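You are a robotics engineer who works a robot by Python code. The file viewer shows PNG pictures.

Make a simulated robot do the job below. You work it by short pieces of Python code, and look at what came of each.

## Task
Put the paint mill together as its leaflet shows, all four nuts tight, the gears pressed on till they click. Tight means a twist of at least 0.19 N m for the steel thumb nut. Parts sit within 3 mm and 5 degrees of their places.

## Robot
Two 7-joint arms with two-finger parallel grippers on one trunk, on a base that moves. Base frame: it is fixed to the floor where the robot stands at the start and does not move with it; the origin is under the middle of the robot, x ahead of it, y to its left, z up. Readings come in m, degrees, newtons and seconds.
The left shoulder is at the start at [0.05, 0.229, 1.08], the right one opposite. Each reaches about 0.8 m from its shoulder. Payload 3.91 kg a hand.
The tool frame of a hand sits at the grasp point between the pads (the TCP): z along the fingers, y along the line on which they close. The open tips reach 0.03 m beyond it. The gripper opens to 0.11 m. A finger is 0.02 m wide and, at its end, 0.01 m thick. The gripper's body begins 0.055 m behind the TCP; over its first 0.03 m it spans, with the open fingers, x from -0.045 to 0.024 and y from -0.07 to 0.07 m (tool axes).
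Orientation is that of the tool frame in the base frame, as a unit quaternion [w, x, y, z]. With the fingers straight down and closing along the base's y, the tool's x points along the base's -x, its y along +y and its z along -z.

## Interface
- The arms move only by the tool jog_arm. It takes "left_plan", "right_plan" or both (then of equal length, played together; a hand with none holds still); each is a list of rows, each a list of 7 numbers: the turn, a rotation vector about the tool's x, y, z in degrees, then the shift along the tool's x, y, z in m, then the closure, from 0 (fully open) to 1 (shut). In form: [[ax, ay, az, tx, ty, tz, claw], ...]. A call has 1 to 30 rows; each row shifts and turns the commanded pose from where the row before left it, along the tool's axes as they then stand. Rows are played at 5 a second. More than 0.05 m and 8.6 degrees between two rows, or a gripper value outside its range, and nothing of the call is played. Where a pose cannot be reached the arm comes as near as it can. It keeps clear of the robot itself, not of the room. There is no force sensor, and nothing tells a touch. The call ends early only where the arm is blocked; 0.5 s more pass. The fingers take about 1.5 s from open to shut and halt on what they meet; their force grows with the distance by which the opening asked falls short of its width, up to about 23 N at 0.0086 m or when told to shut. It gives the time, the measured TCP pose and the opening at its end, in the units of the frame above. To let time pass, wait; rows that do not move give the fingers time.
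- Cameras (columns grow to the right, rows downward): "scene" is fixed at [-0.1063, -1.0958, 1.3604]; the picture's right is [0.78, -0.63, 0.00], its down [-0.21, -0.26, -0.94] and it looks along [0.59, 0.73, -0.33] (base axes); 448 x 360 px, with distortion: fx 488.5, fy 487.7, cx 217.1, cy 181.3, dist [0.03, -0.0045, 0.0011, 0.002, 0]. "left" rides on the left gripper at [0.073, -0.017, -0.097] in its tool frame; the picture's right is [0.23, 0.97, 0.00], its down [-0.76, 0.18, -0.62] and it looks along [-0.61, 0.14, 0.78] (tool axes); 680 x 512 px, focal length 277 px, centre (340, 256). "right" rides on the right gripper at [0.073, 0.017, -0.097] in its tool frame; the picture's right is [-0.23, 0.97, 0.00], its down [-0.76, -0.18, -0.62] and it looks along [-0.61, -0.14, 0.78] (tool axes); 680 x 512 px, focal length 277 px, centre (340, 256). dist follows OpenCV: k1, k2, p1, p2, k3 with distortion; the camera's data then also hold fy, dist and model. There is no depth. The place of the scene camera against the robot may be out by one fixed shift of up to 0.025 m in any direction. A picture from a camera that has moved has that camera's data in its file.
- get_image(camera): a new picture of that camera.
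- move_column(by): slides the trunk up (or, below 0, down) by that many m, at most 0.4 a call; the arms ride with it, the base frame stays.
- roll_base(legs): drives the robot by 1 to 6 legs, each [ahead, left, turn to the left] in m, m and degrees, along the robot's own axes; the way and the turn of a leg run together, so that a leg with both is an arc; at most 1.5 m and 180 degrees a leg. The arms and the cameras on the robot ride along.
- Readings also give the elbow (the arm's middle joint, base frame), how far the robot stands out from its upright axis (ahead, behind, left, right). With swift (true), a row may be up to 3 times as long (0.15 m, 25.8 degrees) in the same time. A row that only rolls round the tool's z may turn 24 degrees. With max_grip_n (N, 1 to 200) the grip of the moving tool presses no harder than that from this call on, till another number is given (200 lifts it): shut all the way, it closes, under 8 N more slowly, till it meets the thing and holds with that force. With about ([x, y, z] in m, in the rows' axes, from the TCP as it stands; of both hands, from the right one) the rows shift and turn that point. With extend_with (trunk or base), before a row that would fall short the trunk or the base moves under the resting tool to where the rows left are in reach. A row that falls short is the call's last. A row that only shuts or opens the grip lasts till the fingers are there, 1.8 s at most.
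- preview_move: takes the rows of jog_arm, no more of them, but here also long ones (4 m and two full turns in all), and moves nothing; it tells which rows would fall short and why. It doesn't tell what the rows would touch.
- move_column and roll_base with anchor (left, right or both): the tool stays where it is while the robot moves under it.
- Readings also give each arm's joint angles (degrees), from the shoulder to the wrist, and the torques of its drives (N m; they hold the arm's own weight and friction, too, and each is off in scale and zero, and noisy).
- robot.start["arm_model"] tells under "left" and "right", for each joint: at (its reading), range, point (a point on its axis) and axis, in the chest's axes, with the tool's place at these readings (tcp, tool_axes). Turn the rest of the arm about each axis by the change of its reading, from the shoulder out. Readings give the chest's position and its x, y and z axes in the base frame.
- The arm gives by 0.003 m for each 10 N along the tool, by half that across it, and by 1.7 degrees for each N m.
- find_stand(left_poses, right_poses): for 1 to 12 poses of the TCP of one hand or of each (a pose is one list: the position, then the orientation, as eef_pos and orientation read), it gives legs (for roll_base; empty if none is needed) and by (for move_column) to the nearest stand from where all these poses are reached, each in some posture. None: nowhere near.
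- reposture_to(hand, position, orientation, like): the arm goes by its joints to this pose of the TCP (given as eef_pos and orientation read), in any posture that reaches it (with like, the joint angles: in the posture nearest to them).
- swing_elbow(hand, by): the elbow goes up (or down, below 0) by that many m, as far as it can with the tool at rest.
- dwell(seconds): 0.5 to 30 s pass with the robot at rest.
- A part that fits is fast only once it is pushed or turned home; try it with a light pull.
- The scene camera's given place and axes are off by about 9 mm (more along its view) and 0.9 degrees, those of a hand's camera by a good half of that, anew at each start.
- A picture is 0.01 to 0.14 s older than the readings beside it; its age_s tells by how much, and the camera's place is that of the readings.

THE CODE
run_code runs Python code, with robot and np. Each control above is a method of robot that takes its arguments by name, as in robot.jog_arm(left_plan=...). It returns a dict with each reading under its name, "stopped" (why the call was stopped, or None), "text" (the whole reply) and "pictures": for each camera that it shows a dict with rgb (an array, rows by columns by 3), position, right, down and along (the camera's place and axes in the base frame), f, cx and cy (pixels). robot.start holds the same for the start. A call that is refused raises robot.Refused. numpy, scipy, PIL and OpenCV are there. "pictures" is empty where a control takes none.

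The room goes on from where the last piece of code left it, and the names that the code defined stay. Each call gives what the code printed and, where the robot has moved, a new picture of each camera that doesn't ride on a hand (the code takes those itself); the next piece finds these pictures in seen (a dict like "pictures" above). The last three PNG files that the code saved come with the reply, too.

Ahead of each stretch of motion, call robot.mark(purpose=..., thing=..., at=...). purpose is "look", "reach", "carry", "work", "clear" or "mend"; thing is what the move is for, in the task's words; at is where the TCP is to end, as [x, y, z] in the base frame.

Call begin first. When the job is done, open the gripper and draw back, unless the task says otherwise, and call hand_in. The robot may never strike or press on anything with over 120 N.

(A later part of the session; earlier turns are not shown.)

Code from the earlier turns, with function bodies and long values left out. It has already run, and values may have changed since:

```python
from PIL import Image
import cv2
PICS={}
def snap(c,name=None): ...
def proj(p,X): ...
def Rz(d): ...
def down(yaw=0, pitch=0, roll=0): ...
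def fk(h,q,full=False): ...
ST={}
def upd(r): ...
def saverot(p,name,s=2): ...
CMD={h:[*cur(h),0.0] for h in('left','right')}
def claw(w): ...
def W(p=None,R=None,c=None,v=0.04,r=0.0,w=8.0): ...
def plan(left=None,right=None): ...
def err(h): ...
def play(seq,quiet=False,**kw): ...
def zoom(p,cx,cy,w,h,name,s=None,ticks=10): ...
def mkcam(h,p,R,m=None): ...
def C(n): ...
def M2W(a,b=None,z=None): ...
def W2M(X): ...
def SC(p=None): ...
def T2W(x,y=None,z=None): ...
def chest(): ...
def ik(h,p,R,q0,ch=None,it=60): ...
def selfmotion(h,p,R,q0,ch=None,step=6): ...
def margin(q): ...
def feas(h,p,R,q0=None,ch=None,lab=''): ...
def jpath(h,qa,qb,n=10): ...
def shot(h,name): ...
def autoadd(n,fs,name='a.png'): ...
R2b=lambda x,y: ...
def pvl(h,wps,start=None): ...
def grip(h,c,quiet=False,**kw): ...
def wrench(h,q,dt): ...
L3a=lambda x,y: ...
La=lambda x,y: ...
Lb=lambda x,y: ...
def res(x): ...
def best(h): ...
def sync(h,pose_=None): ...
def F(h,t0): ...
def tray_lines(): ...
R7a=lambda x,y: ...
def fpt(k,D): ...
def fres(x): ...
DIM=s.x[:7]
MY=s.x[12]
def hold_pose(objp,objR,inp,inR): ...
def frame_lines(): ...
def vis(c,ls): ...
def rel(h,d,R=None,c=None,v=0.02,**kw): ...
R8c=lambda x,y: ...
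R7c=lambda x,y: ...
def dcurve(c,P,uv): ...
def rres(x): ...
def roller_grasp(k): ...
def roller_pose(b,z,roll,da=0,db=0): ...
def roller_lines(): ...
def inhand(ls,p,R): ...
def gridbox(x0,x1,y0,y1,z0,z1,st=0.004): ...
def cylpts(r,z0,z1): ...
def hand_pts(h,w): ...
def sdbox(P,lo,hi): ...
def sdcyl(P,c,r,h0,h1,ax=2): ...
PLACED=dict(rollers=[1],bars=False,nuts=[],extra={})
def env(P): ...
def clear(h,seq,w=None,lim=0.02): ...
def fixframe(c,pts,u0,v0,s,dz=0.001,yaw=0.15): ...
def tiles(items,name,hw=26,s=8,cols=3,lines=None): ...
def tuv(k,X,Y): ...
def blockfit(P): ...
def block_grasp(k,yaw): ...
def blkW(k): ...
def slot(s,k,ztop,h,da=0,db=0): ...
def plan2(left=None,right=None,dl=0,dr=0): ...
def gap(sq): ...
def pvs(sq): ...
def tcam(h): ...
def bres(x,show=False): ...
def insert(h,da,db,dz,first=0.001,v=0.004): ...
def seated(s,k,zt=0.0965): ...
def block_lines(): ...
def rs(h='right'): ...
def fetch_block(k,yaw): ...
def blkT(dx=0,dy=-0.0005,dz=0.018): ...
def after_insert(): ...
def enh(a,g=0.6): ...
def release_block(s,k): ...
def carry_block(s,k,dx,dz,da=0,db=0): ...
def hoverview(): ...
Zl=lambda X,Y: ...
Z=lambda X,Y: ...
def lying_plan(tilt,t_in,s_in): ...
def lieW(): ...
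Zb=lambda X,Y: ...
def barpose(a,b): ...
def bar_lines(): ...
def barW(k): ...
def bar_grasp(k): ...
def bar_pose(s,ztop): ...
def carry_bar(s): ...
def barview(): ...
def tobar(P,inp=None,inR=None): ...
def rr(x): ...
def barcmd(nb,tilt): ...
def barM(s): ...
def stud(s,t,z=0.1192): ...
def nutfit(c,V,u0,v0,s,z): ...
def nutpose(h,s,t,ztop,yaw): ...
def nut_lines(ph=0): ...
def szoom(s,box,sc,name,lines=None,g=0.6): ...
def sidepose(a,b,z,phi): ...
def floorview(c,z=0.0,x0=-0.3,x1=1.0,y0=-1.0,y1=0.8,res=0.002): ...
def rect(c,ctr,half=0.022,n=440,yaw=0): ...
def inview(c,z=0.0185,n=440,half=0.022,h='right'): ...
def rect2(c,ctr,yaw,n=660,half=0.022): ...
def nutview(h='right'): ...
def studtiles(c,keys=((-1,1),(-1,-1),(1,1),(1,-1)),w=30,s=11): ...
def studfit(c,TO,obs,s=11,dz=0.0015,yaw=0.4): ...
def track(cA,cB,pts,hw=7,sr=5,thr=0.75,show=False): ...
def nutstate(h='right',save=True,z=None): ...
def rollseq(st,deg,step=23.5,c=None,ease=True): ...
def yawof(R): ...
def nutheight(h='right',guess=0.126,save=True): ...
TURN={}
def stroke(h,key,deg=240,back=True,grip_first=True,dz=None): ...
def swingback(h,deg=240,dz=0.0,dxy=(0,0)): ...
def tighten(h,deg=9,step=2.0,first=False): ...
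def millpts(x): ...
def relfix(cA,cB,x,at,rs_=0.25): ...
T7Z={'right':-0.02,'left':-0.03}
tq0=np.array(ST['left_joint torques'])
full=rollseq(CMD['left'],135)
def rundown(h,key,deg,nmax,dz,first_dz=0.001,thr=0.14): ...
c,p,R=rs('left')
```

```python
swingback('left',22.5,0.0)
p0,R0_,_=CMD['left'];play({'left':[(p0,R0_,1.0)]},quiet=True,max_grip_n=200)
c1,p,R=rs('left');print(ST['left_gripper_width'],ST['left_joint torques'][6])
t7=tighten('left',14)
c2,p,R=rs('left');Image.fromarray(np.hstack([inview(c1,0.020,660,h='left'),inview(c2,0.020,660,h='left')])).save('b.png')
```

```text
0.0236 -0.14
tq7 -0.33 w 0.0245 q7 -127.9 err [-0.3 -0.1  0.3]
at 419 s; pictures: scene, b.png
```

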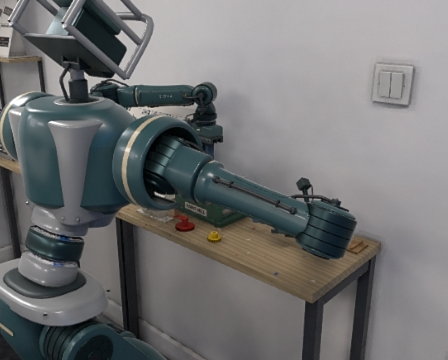

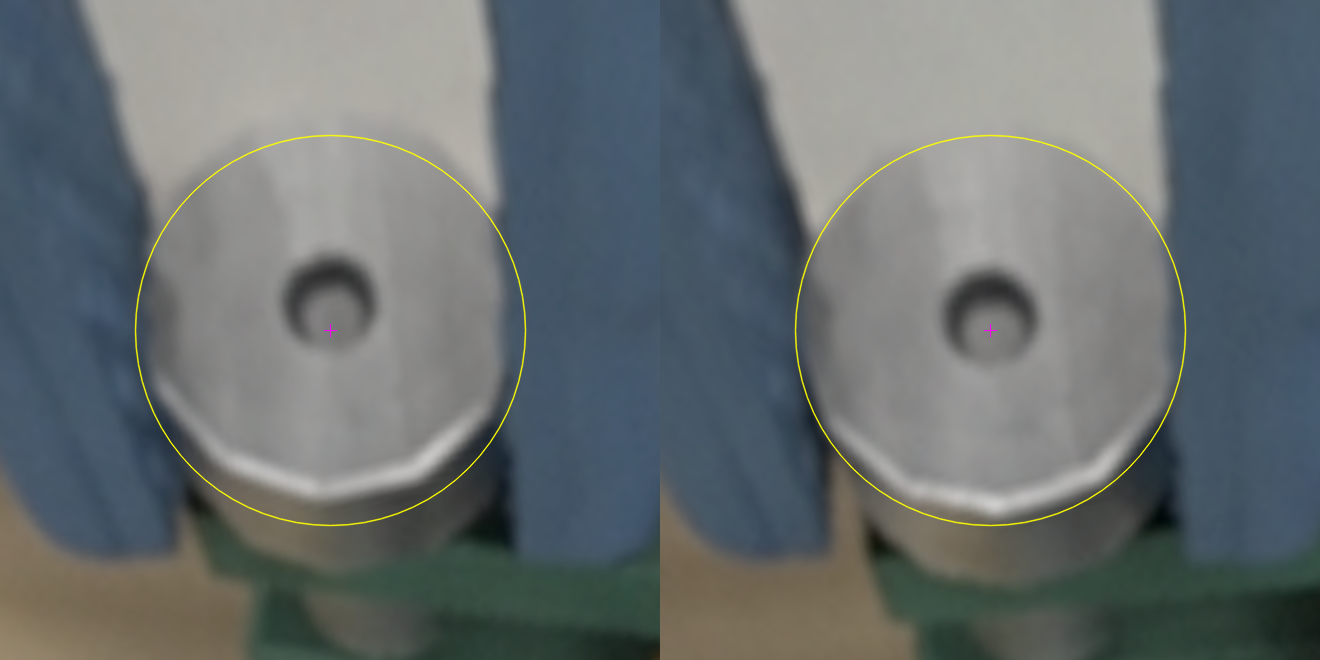

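```python
def swingback(h,deg=240,dz=0.0,dxy=(0,0)):
    p0,R0_,c0=CMD[h];op=claw(0.035);p1=p0+[dxy[0],dxy[1],-dz]
    if (dz or any(dxy)) and deg>12: sq=[(p0,R0_,op)]+rollseq([p0,R0_,op],-(deg-6))+[(p1,R0_@Rz(-deg),op)]
    else: sq=[(p0,R0_,op)]+rollseq([p0,R0_,op],-deg)
    play({h:sq},quiet=True)
swingback('left',51,-0.001)
z0=ST['left_joint torques'][6];print('free',z0)
p0,R0_,_=CMD['left'];play({'left':[(p0,R0_,1.0)]},quiet=True,max_grip_n=200)
c1,p,R=rs('left');print(ST['left_gripper_width'],ST['left_joint torques'][6])
ims=[inview(c1,0.020,440,h='left')]
for k in range(2):
    t7=tighten('left',5,2.5);c2,p,R=rs('left');ims.append(inview(c2,0.020,440,h='left'))
Image.fromarray(np.hstack(ims)).save('b.png')
```

```text
free -0.12
0.0242 -0.1
tq7 -0.38 w 0.0245 q7 -81.7 err [ 0.  -0.4  0.5]
tq7 -0.32 w 0.0249 q7 -86.6 err [ 0.  -0.1  0.7]
at 423 s; pictures: scene, b.png
```

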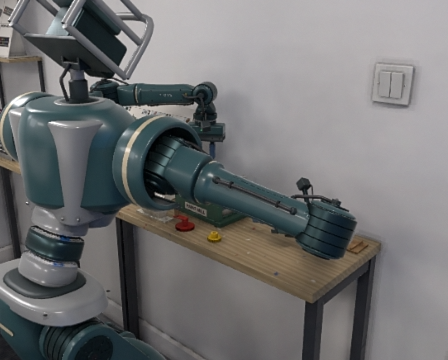

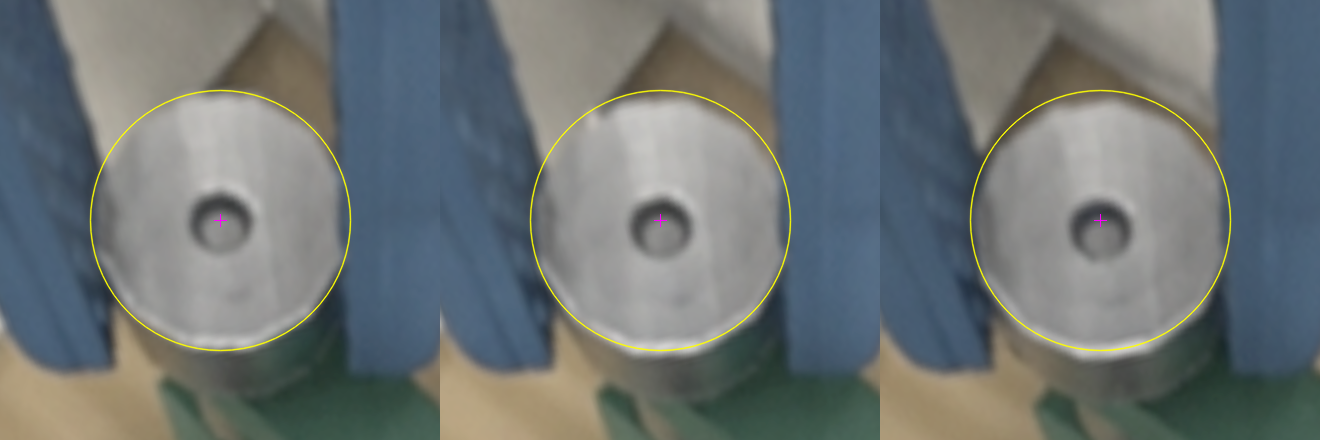

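```python
PLACED['nuts']=[(-1,1),(1,-1),(1,1)]
p0=CMD['left'][0].copy();print(yawof(CMD['left'][1]))
robot.mark(purpose='clear',thing='steel thumb nut',at=(p0+[0,0,0.04]).tolist())
grip('left',claw(0.036),quiet=True)
pl4=np.array([0.37,0.36,0.83]);Rl4=down(100,-33);feas('left',pl4,Rl4)
wp=[W(p0+[0,0,0.04],v=0.02,r=0.012),W([0.64,0.01,0.99],down(60),r=0.04),W([0.47,0.25,0.93],down(90,-20),r=0.06),W(pl4,Rl4)]
sq=plan(left=wp);clear('left',sq['left'],lim=0.035)
if pvs(sq):
    robot.mark(purpose='look',thing='steel thumb nut',at=pl4.tolist());play(sq)
    c,p,R=rs('left');print(c['name'])
    Image.fromarray(enh(np.array(Image.fromarray(c['rgb'][:400]).resize((1360,800),Image.BICUBIC).rotate(180)),0.6)).save('c.png')
```

```text
38.5
 best margin 29 [  60.  118.  -92.  105.  -50.   72. -120.] elbow [0.13 0.33 1.14] share ok 0.34
left 18 {'finger/stud': (0.0131, 0), 'finger/bar': (0.0152, 0), 'finger/nut': (0.0018, 0), 'finger/blocks': (0.0257, 0), 'body/leaflet': (0.0272, 0)}
every row is in reach
left t 428.0 n 18 pos [0.3686, 0.3592, 0.8303] err mm [-1.4 -0.8  0.3] deg [-0.1  0.1 -0.1] w 0.0362 q [91.1, 120.8, -106.7, 105.1, -63.0, 85.6, -111.0] tq [-1.47, -1.51, 6.2, 1.01, 0.68, 0.07, -0.09]
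L116
at 428 s; pictures: scene, c.png
```

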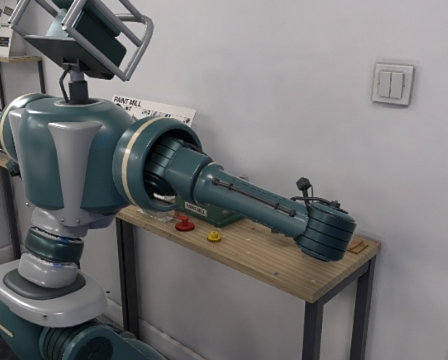

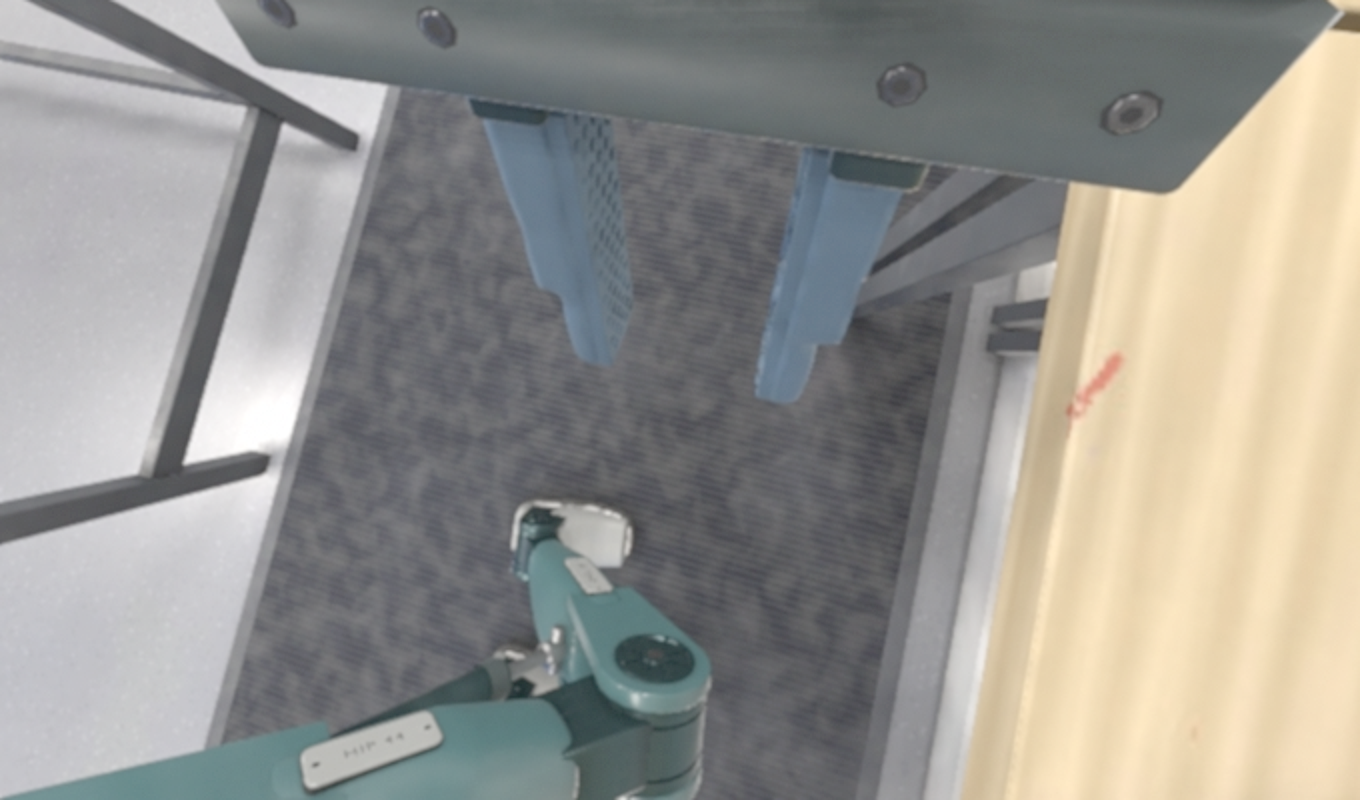

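```python
def fv(n):
    a=enh(floorview(C(n),x0=-0.7,x1=1.0,y0=-1.2,y1=0.8,res=0.0045),0.6).copy()
    for xx in np.arange(-0.5,1.0,0.5):
        for yy in np.arange(-1.0,0.8,0.5): cv2.drawMarker(a,(int((0.8-yy)/0.0045),int((1.0-xx)/0.0045)),(255,0,255),0,8,1)
    cv2.putText(a,n,(5,15),0,0.5,(255,255,0),1);return a
ns=['L116','R74','R73','R83','R84','L106','R102','R62','R91']
Image.fromarray(np.vstack([np.hstack([fv(n) for n in ns[i:i+3]]) for i in(0,3,6)])).save('a.png')
```

```text
at 428 s; pictures: a.png
```

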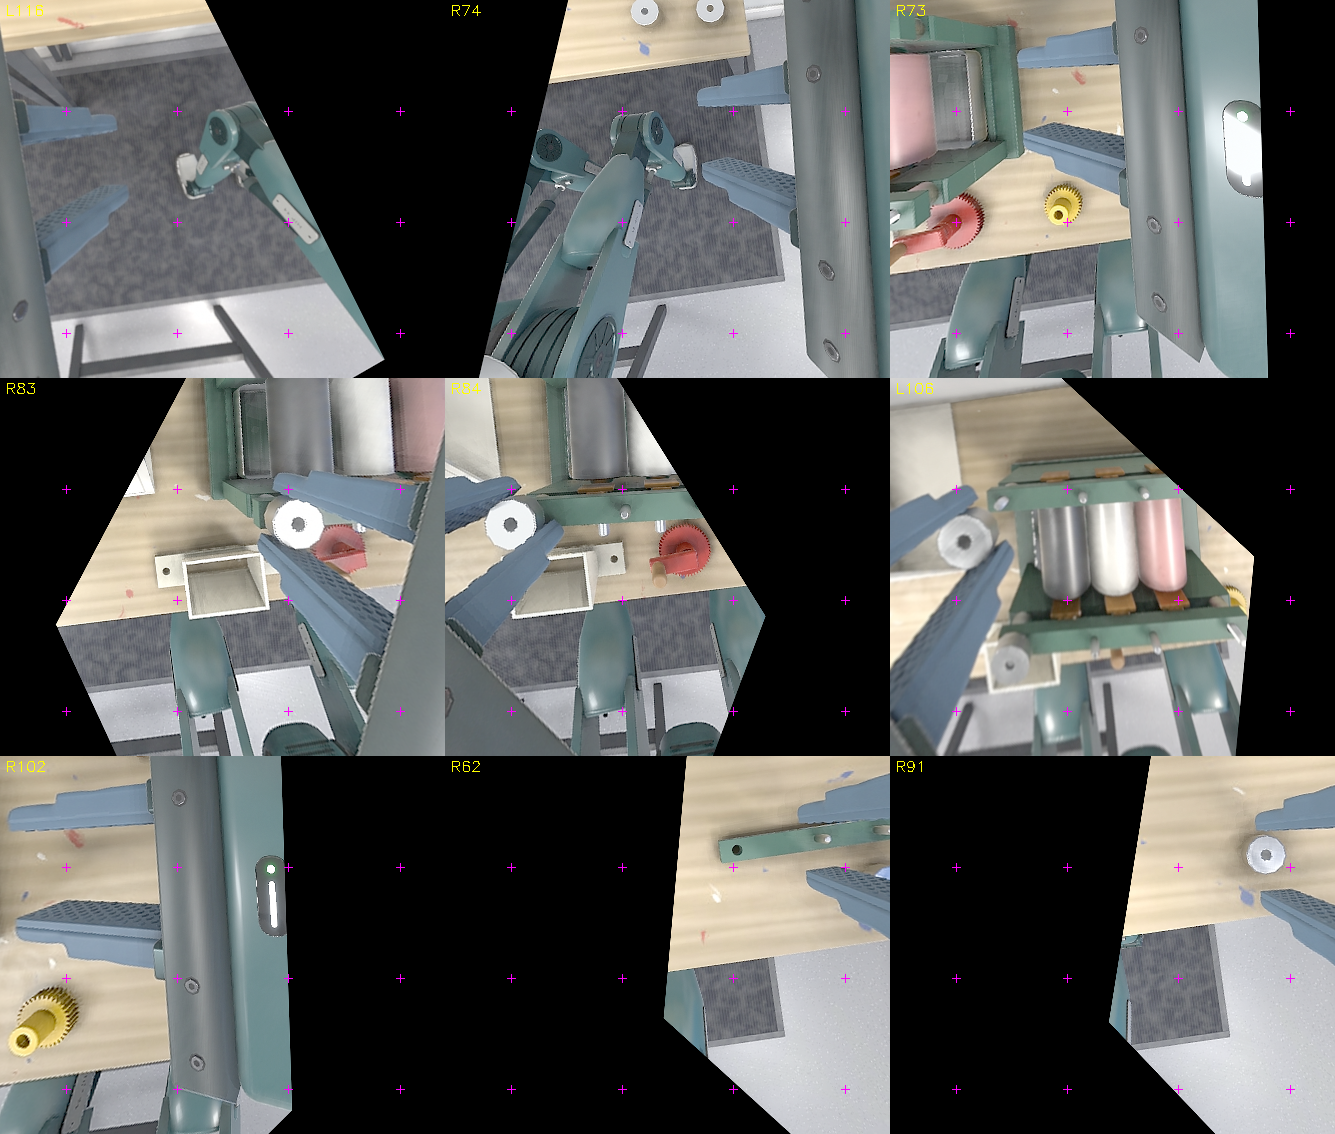

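```python
print(ST['robot x, y, heading'],ST['stands out'])
pr=np.array([0.70,-0.36,0.90]);Rr_=down(MY-90,-42)
sq=plan(right=[W(pr,Rr_,v=0.03)]);clear('right',sq['right'],lim=0.035)
robot.mark(purpose='look',thing='steel thumb nut',at=(pr+Rz(10.3)@[-0.25,0,0]).tolist())
if pvs(sq): play(sq)
def roll(legs,**kw):
    b0=np.array(ST['robot x, y, heading']);r=upd(robot.roll_base(legs=legs,**kw));b1=np.array(ST['robot x, y, heading']);print(r['stopped'],b1,r['text'].split('time_s')[0])
    Rd=Rz(b1[2]-b0[2])
    for h in('left','right'):
        if kw.get('anchor') in(h,'both'): continue
        CMD[h]=[Rd@(CMD[h][0]-[b0[0],b0[1],0])+[b1[0],b1[1],0],Rd@CMD[h][1],CMD[h][2]];print(h,err(h))
    return r
roll([[-0.25,0,0]])
c,p,R=rs();cl,_,_=rs('left');print(c['name'],cl['name'])
for cc,n in((c,'a.png'),(cl,'c.png')): Image.fromarray(enh(np.array(Image.fromarray(cc['rgb'][:400]).resize((1360,800),Image.BICUBIC).rotate(180)),0.7)).save(n)
```

```text
[0.2829, -0.161, 10.3] [0.455, 0.295, 0.654, 0.585]
right 6 {}
every row is in reach
right t 429.6 n 6 pos [0.6971, -0.361, 0.9017] err mm [-2.9 -1.   1.7] deg [ 0.1  0.1 -0.3] w 0.0364 q [58.7, 84.7, -64.0, 116.3, -58.2, 63.1, -62.4] tq [7.24, 4.28, 6.12, 0.72, 0.44, -0.3, -0.04]
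None [ 0.0333 -0.2062 10.3   ] 
left (array([6.7, 0.4, 1.6]), array([ 0.1895,  0.0447, -0.1956]))
right (array([ 5.3, -1. ,  1.2]), array([ 0.2316,  0.0169, -0.4216]))
R117 L118
at 432 s; pictures: scene, a.png, c.png
```

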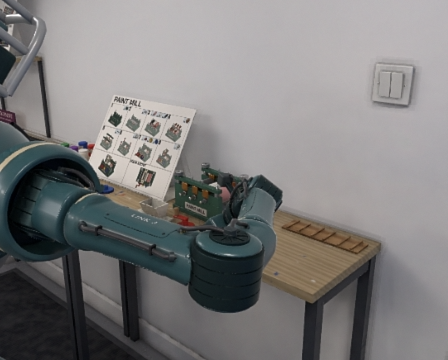

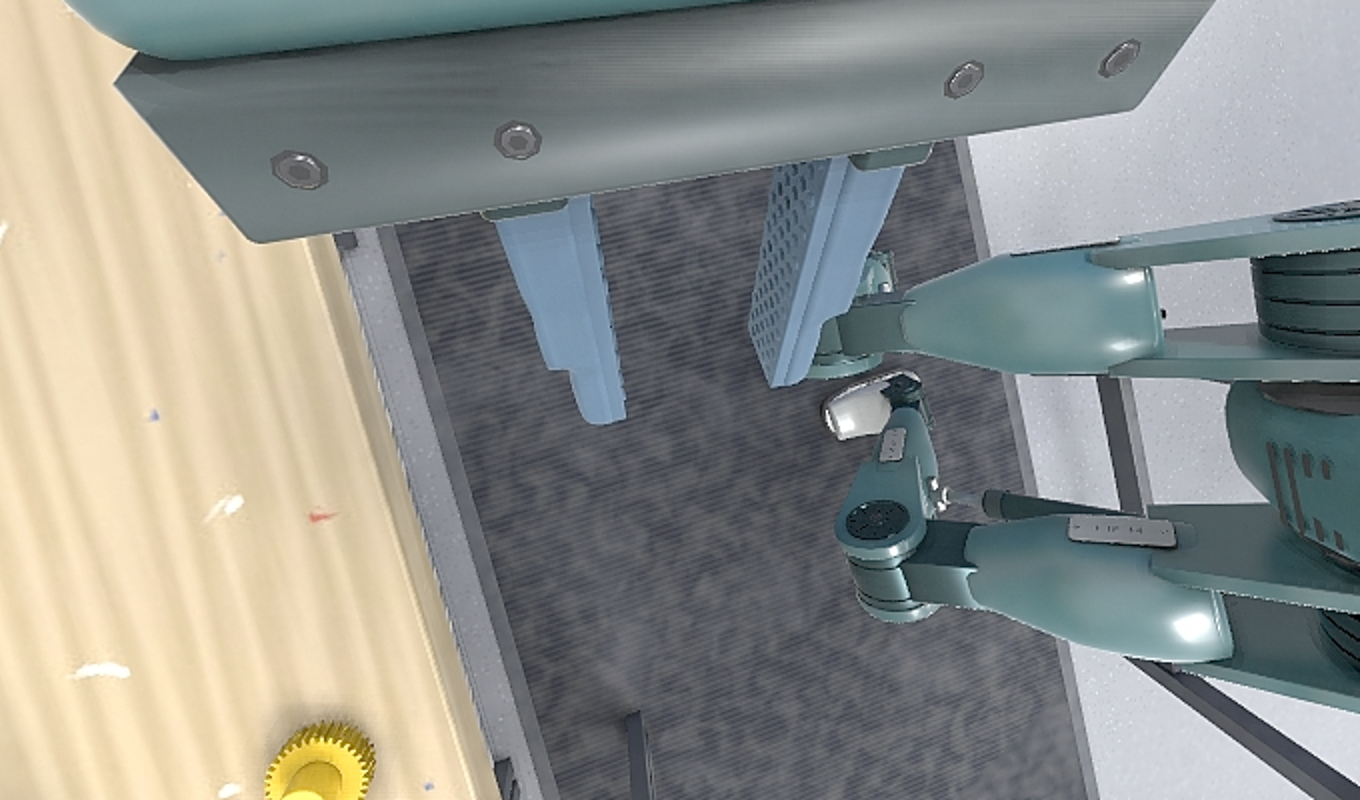

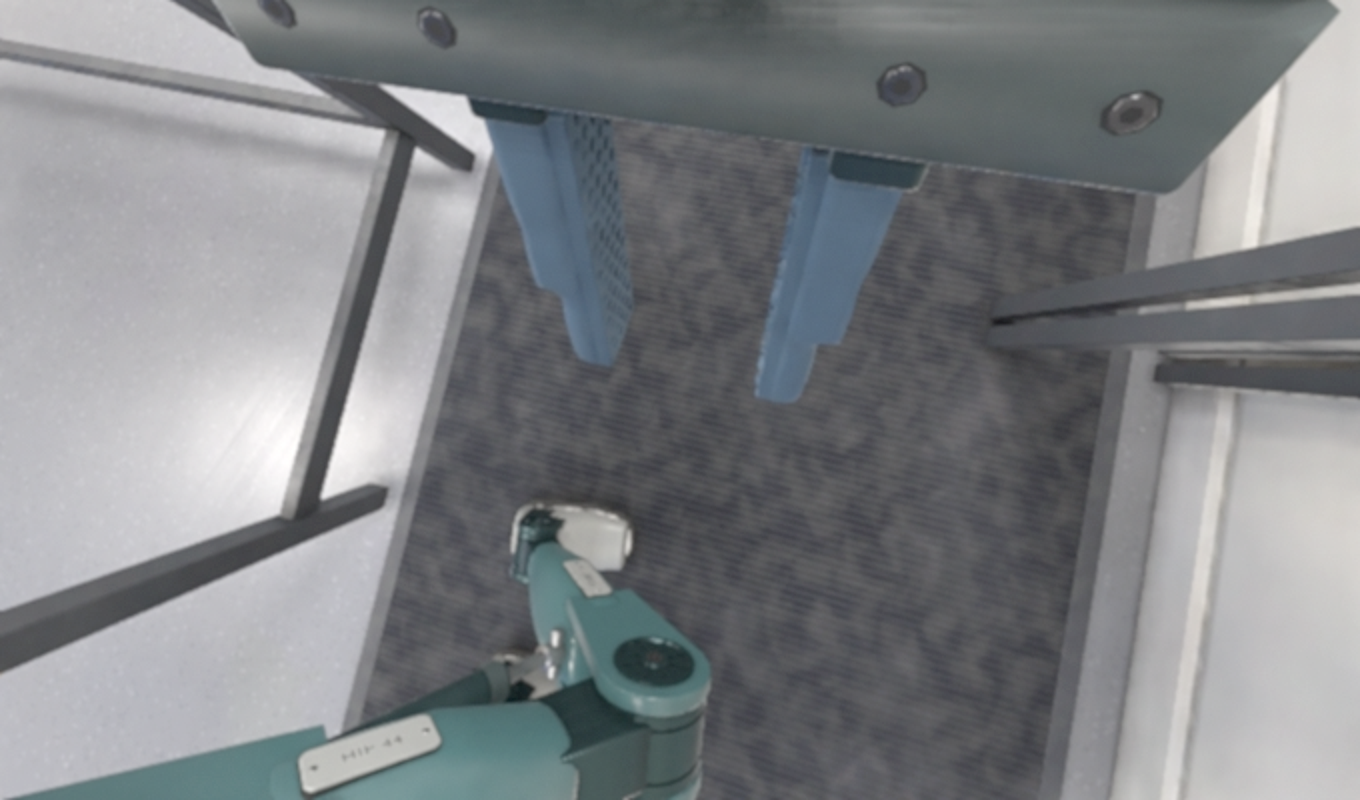

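```python
def occl(o,P):
    "True where the ray from camera o (mill) to P (mill) is free of rollers, walls, bars and tray ends"
    t=np.linspace(0.003,0.22,220)[None,:,None];d=(o-P);d/=np.linalg.norm(d,axis=1,keepdims=True);Q=P[:,None,:]+t*d[:,None,:]
    a,b,z=Q[...,0],Q[...,1],Q[...,2];hit=np.zeros(a.shape,bool)
    for k in(-1,0,1): hit|=(np.hypot(b-k*DIM[6],z-0.068)<0.0208)&(abs(a)<0.039)
    hit|=(abs(abs(a)-0.0518)<0.008)&(abs(b)<0.089)&(z<0.107)
    hit|=(abs(abs(b)-0.075)<0.0012)&(abs(a)<0.043)&(z<0.037)
    return ~hit.any(1)
names=[n for n in PICS if n[0] in'RL' and n[1:].isdigit() and int(n[1:])>=71]
bs=np.arange(-0.06,0.0625,0.005)
an=np.linspace(0,2*np.pi,16,endpoint=False)
for mode in('flat','edge'):
  for a0 in(-0.025,0,0.025):
    row=[]
    for b0 in bs:
        if mode=='flat': P=np.array([[a0+0.012*np.cos(t),b0+0.012*np.sin(t),z] for t in an for z in(0.022,0.031)])
        else: P=np.array([[a0+s*0.005,b0+0.012*np.cos(t),0.0315+0.012*np.sin(t)] for t in an for s in(-1,1)])
        best_=0
        for n in('R73','R102','R83','L109','R94','R80'):
            cc=C(n);u=proj(cc,M2W(P));ok=(u[:,0]>0)&(u[:,0]<680)&(u[:,1]>0)&(u[:,1]<290);best_=max(best_,(ok&occl(W2M(cc['position']),P)).sum())
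        row.append(best_)
    print(mode,a0,dict(zip((bs*1000).round().astype(int).tolist(),[int(r) for r in row])))
```

```text
flat -0.025 {-60: 22, -55: 27, -50: 32, -45: 27, -40: 27, -35: 30, -30: 32, -25: 32, -20: 29, -15: 27, -10: 25, -5: 23, 0: 18, 5: 11, 10: 9, 15: 7, 20: 5, 25: 0, 30: 0, 35: 3, 40: 8, 45: 14, 50: 20, 55: 24, 60: 27}
flat 0 {-60: 22, -55: 27, -50: 32, -45: 27, -40: 27, -35: 29, -30: 32, -25: 32, -20: 29, -15: 27, -10: 25, -5: 23, 0: 18, 5: 11, 10: 9, 15: 7, 20: 5, 25: 0, 30: 0, 35: 3, 40: 8, 45: 14, 50: 20, 55: 24, 60: 27}
flat 0.025 {-60: 22, -55: 27, -50: 32, -45: 27, -40: 27, -35: 29, -30: 32, -25: 32, -20: 29, -15: 27, -10: 25, -5: 23, 0: 18, 5: 11, 10: 9, 15: 7, 20: 5, 25: 0, 30: 0, 35: 3, 40: 8, 45: 14, 50: 20, 55: 24, 60: 28}
edge -0.025 {-60: 24, -55: 32, -50: 26, -45: 24, -40: 26, -35: 26, -30: 22, -25: 22, -20: 18, -15: 18, -10: 16, -5: 14, 0: 14, 5: 10, 10: 10, 15: 6, 20: 0, 25: 0, 30: 0, 35: 0, 40: 10, 45: 14, 50: 18, 55: 22, 60: 24}
edge 0 {-60: 24, -55: 32, -50: 26, -45: 24, -40: 27, -35: 26, -30: 22, -25: 22, -20: 18, -15: 18, -10: 16, -5: 14, 0: 14, 5: 10, 10: 10, 15: 6, 20: 0, 25: 0, 30: 0, 35: 0, 40: 10, 45: 14, 50: 18, 55: 22, 60: 24}
edge 0.025 {-60: 24, -55: 32, -50: 26, -45: 24, -40: 27, -35: 26, -30: 22, -25: 22, -20: 18, -15: 18, -10: 16, -5: 14, 0: 14, 5: 10, 10: 10, 15: 6, 20: 0, 25: 0, 30: 0, 35: 0, 40: 10, 45: 14, 50: 18, 55: 22, 60: 24}
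at 432 s; pictures: none, as the robot has not moved
```

```python
ims=[snap('scene')['rgb'].astype(float) for _ in range(8)];s=SC();s['rgb']=np.mean(ims,0).clip(0,255).astype(np.uint8)
szoom(s,(0,90,300,360),4,'a.png',g=0.55)
c=C('R117');Image.fromarray(enh(np.array(Image.fromarray(c['rgb']).crop((0,0,260,400)).resize((260*3,400*3),Image.BICUBIC).rotate(180)),1.0)).save('b.png')
Image.fromarray(enh(np.array(Image.fromarray(c['rgb']).crop((340,0,560,300)).resize((220*4,300*4),Image.BICUBIC).rotate(180)),0.7)).save('c.png')
```

```text
a.png u=-0.5+X/4 v=89.5+Y/4
at 432 s; pictures: a.png, b.png, c.png
```

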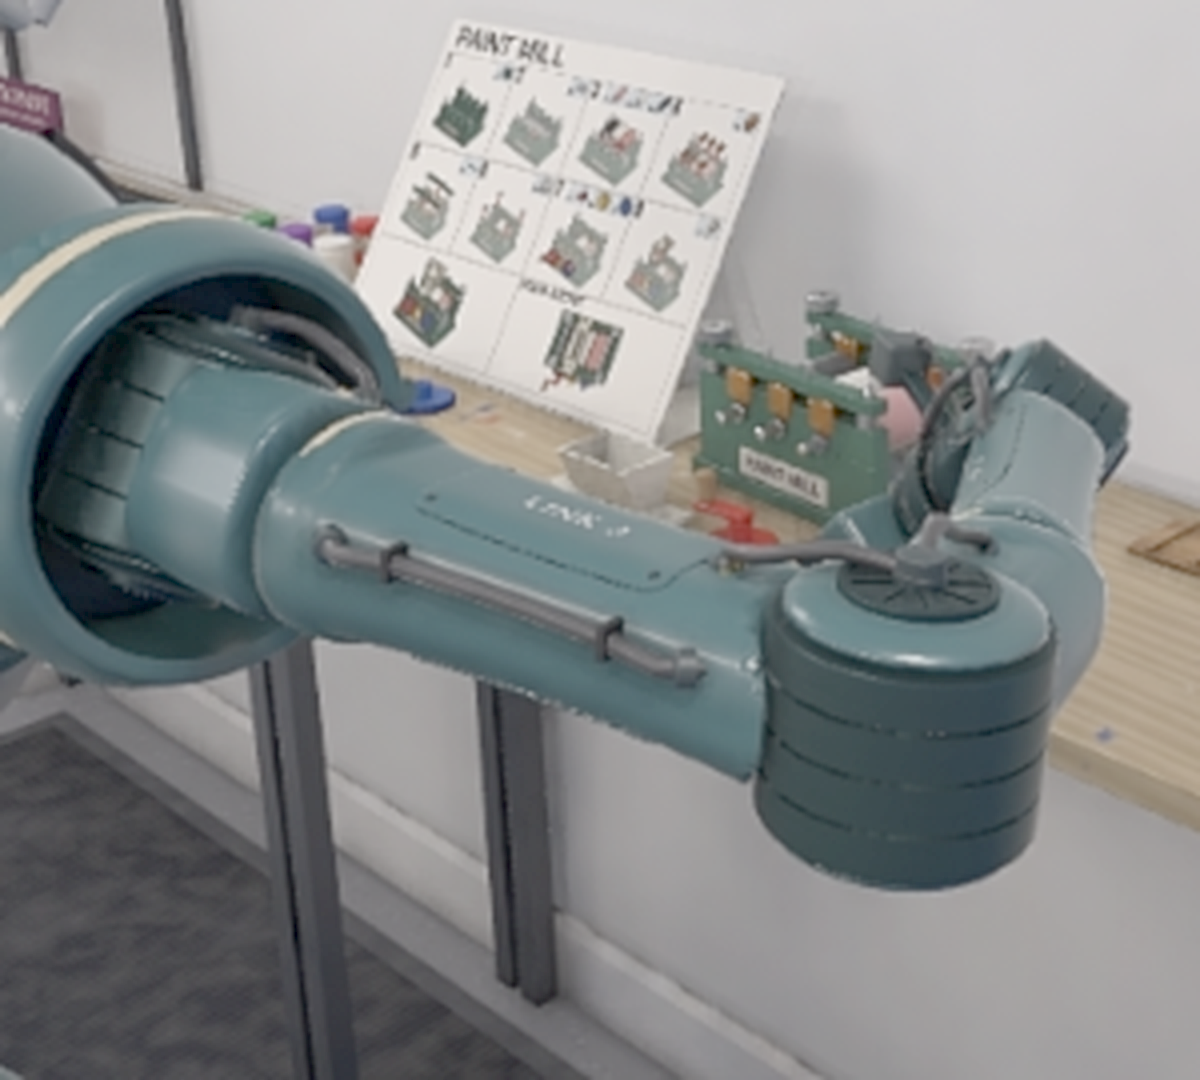

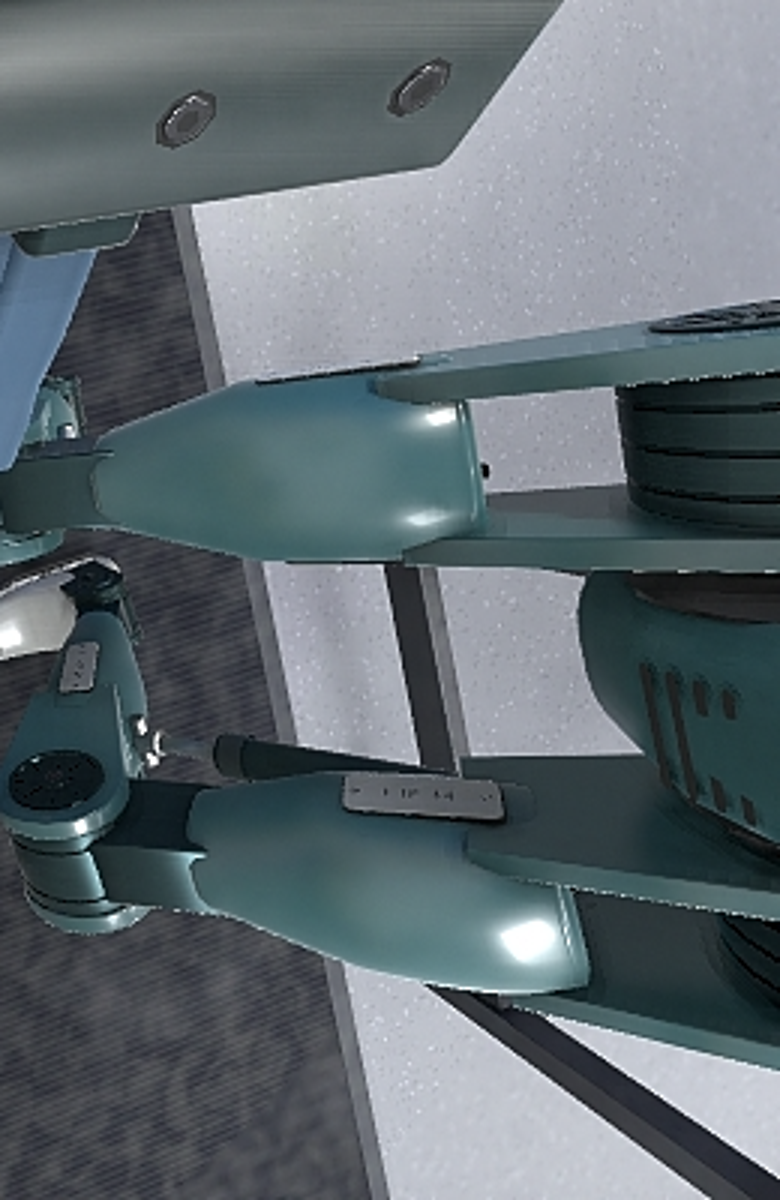

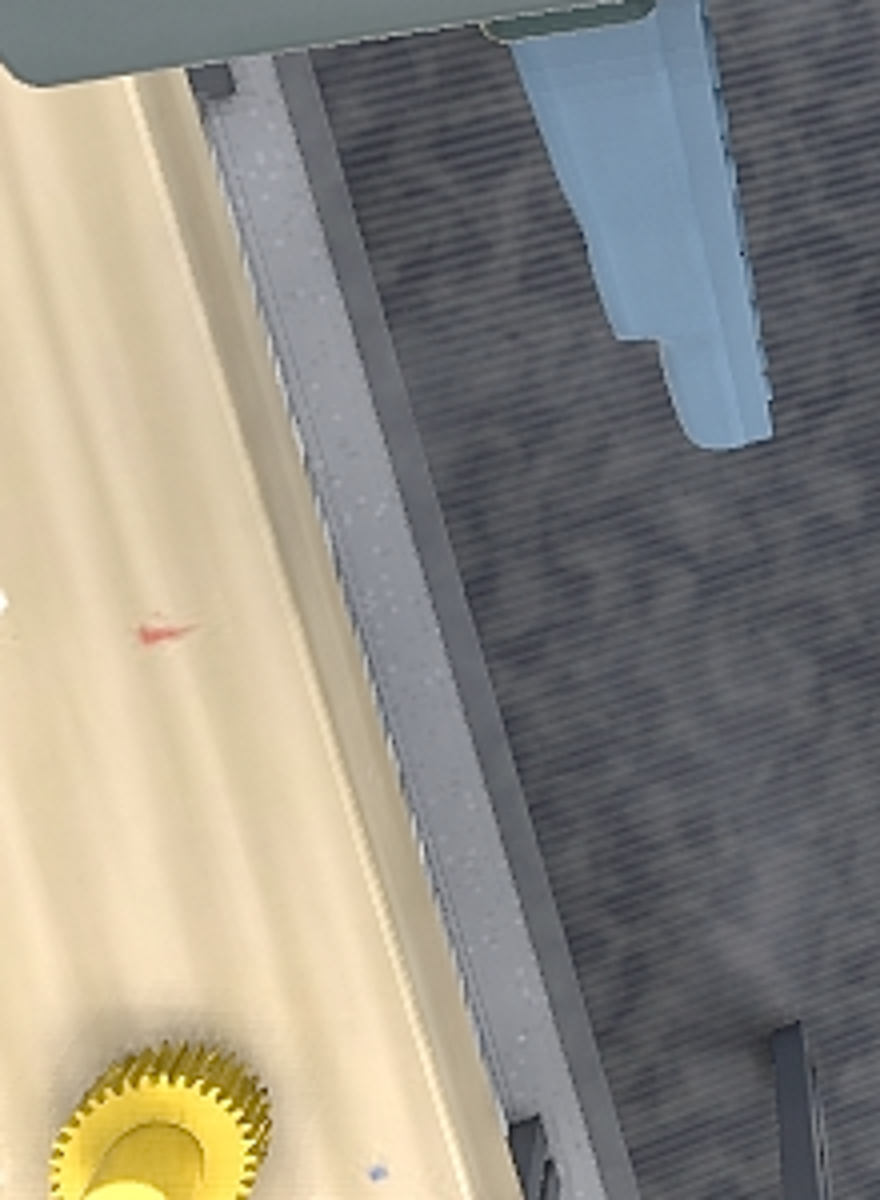

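```python
def cropz(n,box,s,g=1.0):
    a=np.array(Image.fromarray(C(n)['rgb']).crop(box).resize(((box[2]-box[0])*s,(box[3]-box[1])*s),Image.BICUBIC).rotate(180)).astype(float)
    return np.clip((a-60)*1.6,0,255).astype(np.uint8)
Image.fromarray(cropz('R91',(0,130,290,400),4)).save('a.png')
Image.fromarray(cropz('R75',(0,90,400,390),3)).save('b.png')
Image.fromarray(cropz('R74',(0,130,400,400),3)).save('c.png')
```

```text
at 432 s; pictures: a.png, b.png, c.png
```

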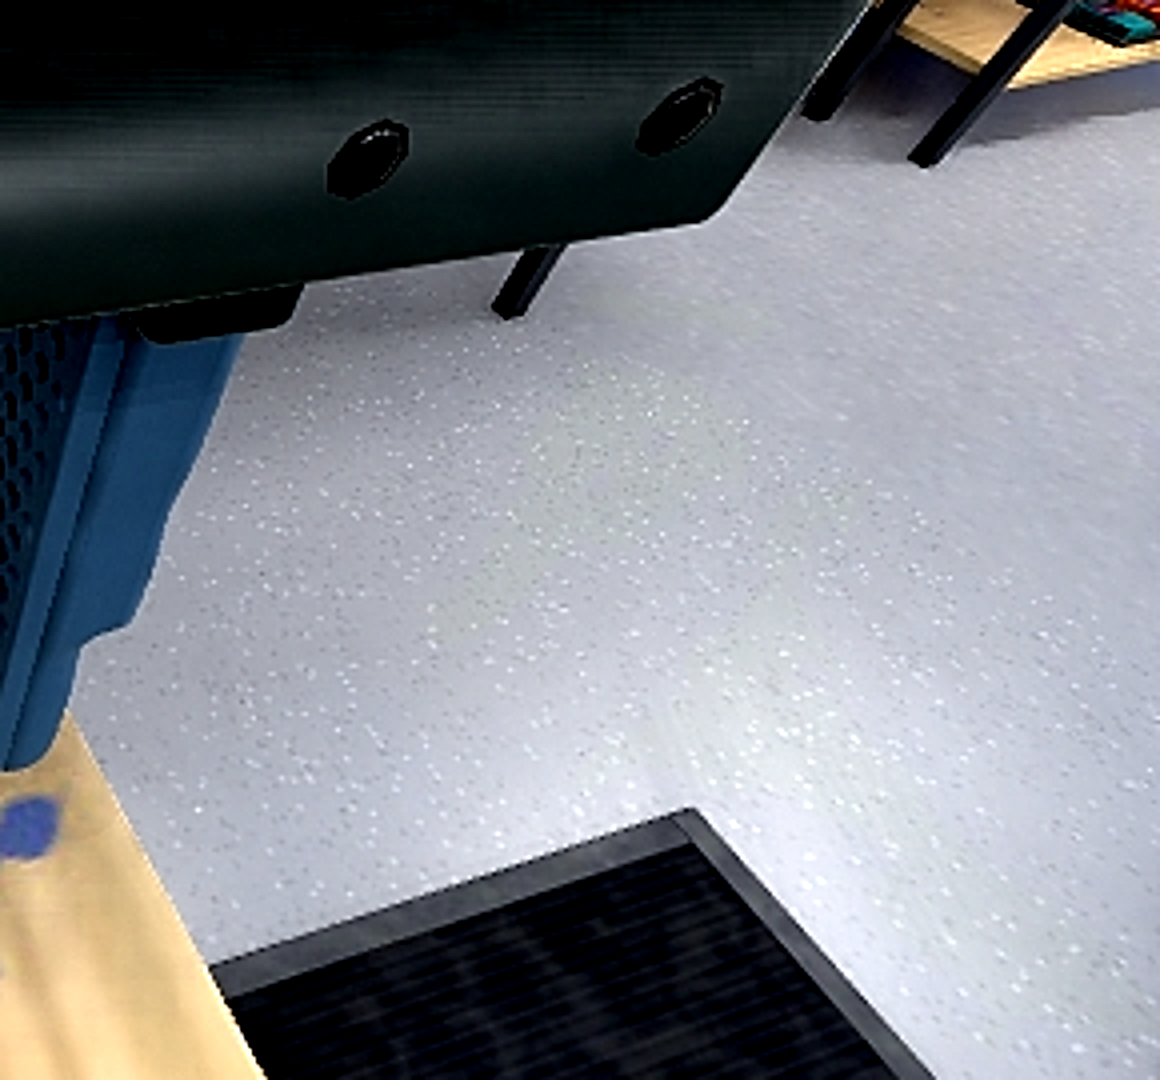

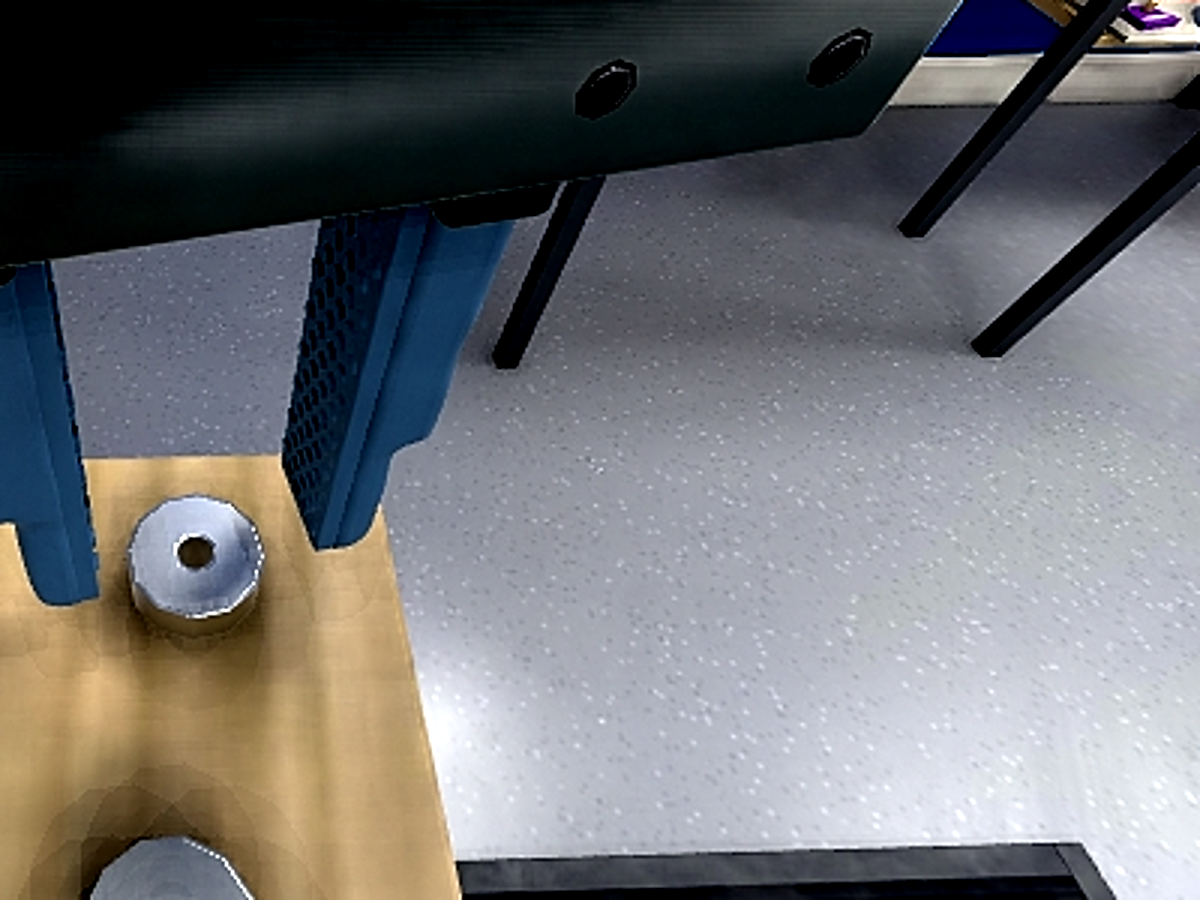

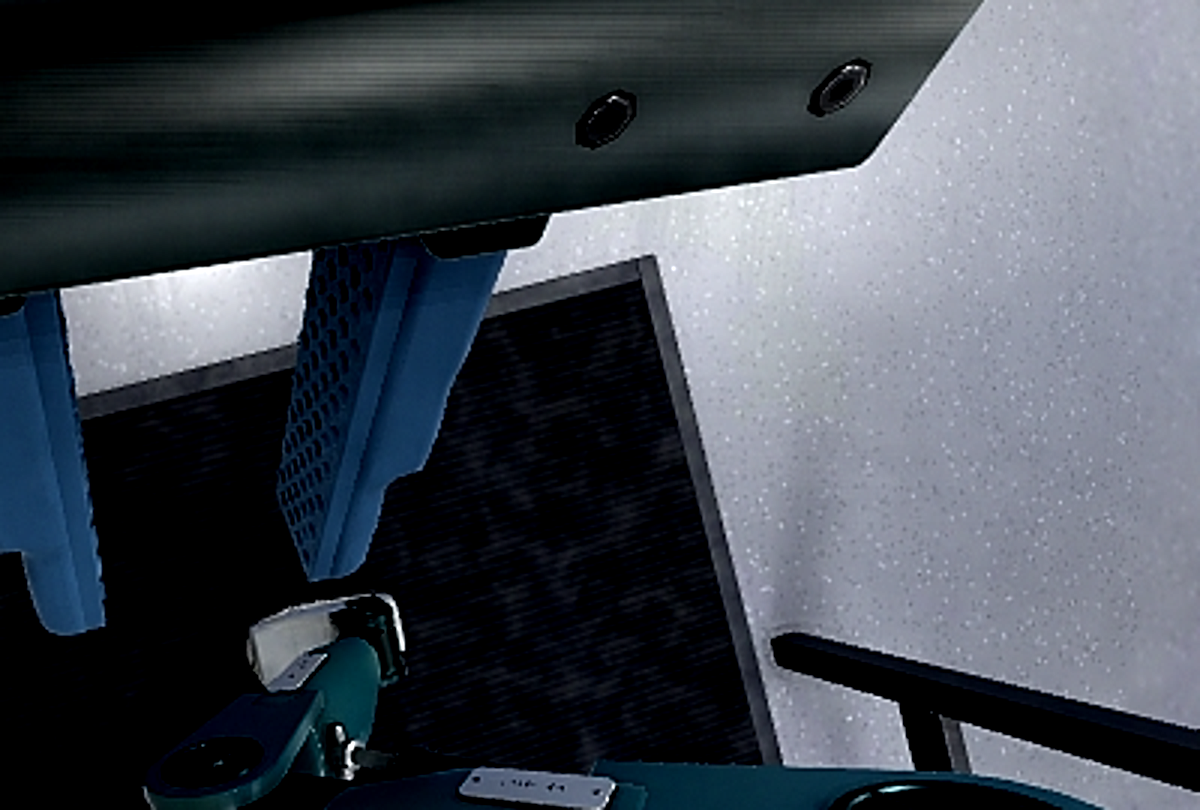

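```python
sync('left');sync('right')
def Raxes(z,x): 
    z=np.array(z,float);z/=np.linalg.norm(z);x=np.array(x,float);x-=z*(x@z);x/=np.linalg.norm(x);return np.stack([x,np.cross(z,x),z],1)
hd=np.radians(72);Rk=Raxes([np.cos(hd),np.sin(hd),-0.2],[np.sin(hd),-np.cos(hd),0.25]);pk=M2W(0,-0.31,0.112)-Rk@[0.073,0.017,-0.097]
print(pk,W2M(pk),CMD['right'][0]);feas('right',pk,Rk)
sq=plan(right=[W([0.58,-0.36,0.905],None,r=0.04),W(pk,Rk,v=0.03)]);sq=plan(right=[W(pk,Rk,v=0.03)]);clear('right',sq['right'],lim=0.04);pvs(sq)
q=np.array(ST['right_joint angles'])
for p_,R_,c_ in sq['right']: q,e=ik('right',p_,R_,q)
print(q.round(),e,chest()[0]+chest()[1]@fk('right',q,True)[2][3]);print(proj(mkcam('right',pk,Rk),M2W(np.array([[0,0.03,0.025],[0.04,0.03,0.025],[-0.04,0.03,0.025]]))))
```

```text
[ 0.686  -0.2871  0.889 ] [-0.0334 -0.1937  0.0921] [ 0.4553 -0.4059  0.9009]
 best margin 67 [ 55.  45. -59.  69. -36.  44.  -8.] elbow [ 0.36 -0.59  0.96] share ok 0.69
right 13 {}
every row is in reach
[ 59.  46. -66.  69. -29.  42. -12.] 1.2309300796120042e-07 [ 0.3604 -0.5936  0.9691]
[[355.3715 169.6729]
 [353.7941 133.7923]
 [356.8431 203.1494]]
at 432 s; pictures: scene
```

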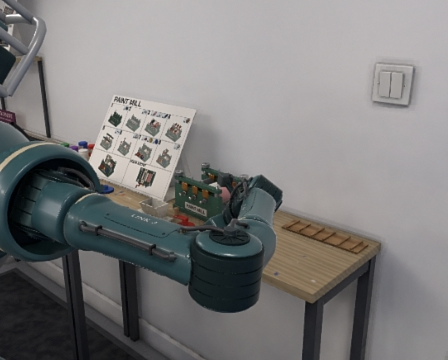

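```python
robot.mark(purpose='look',thing='steel thumb nut',at=pk.tolist());play(sq)
c,p,R=rs();print(c['name'])
u_=proj(c,M2W(0.0,0.0,0.03))[0];print(u_)
Image.fromarray(np.rot90(enh(zoom(c,u_[0],u_[1],90,130,None,10),0.55),-1)).save('b.png');Image.fromarray(np.rot90(np.array(Image.fromarray(c['rgb'][:400]).resize((1020,600),Image.BICUBIC)),1)).save('c.png')
```

```text
right t 434.7 n 13 pos [0.6868, -0.2867, 0.8898] err mm [0.8 0.4 0.8] deg [-0.2  0.1 -0.2] w 0.0364 q [59.3, 46.4, -66.2, 69.2, -29.4, 41.7, -11.0] tq [13.65, 3.67, 6.26, 2.67, 0.5, -0.2, -0.12]
R119
[356.5572 170.6145]
None raw u = 400.5 - X/10 ; v = 234.5 - Y/10
at 435 s; pictures: scene, b.png, c.png
```

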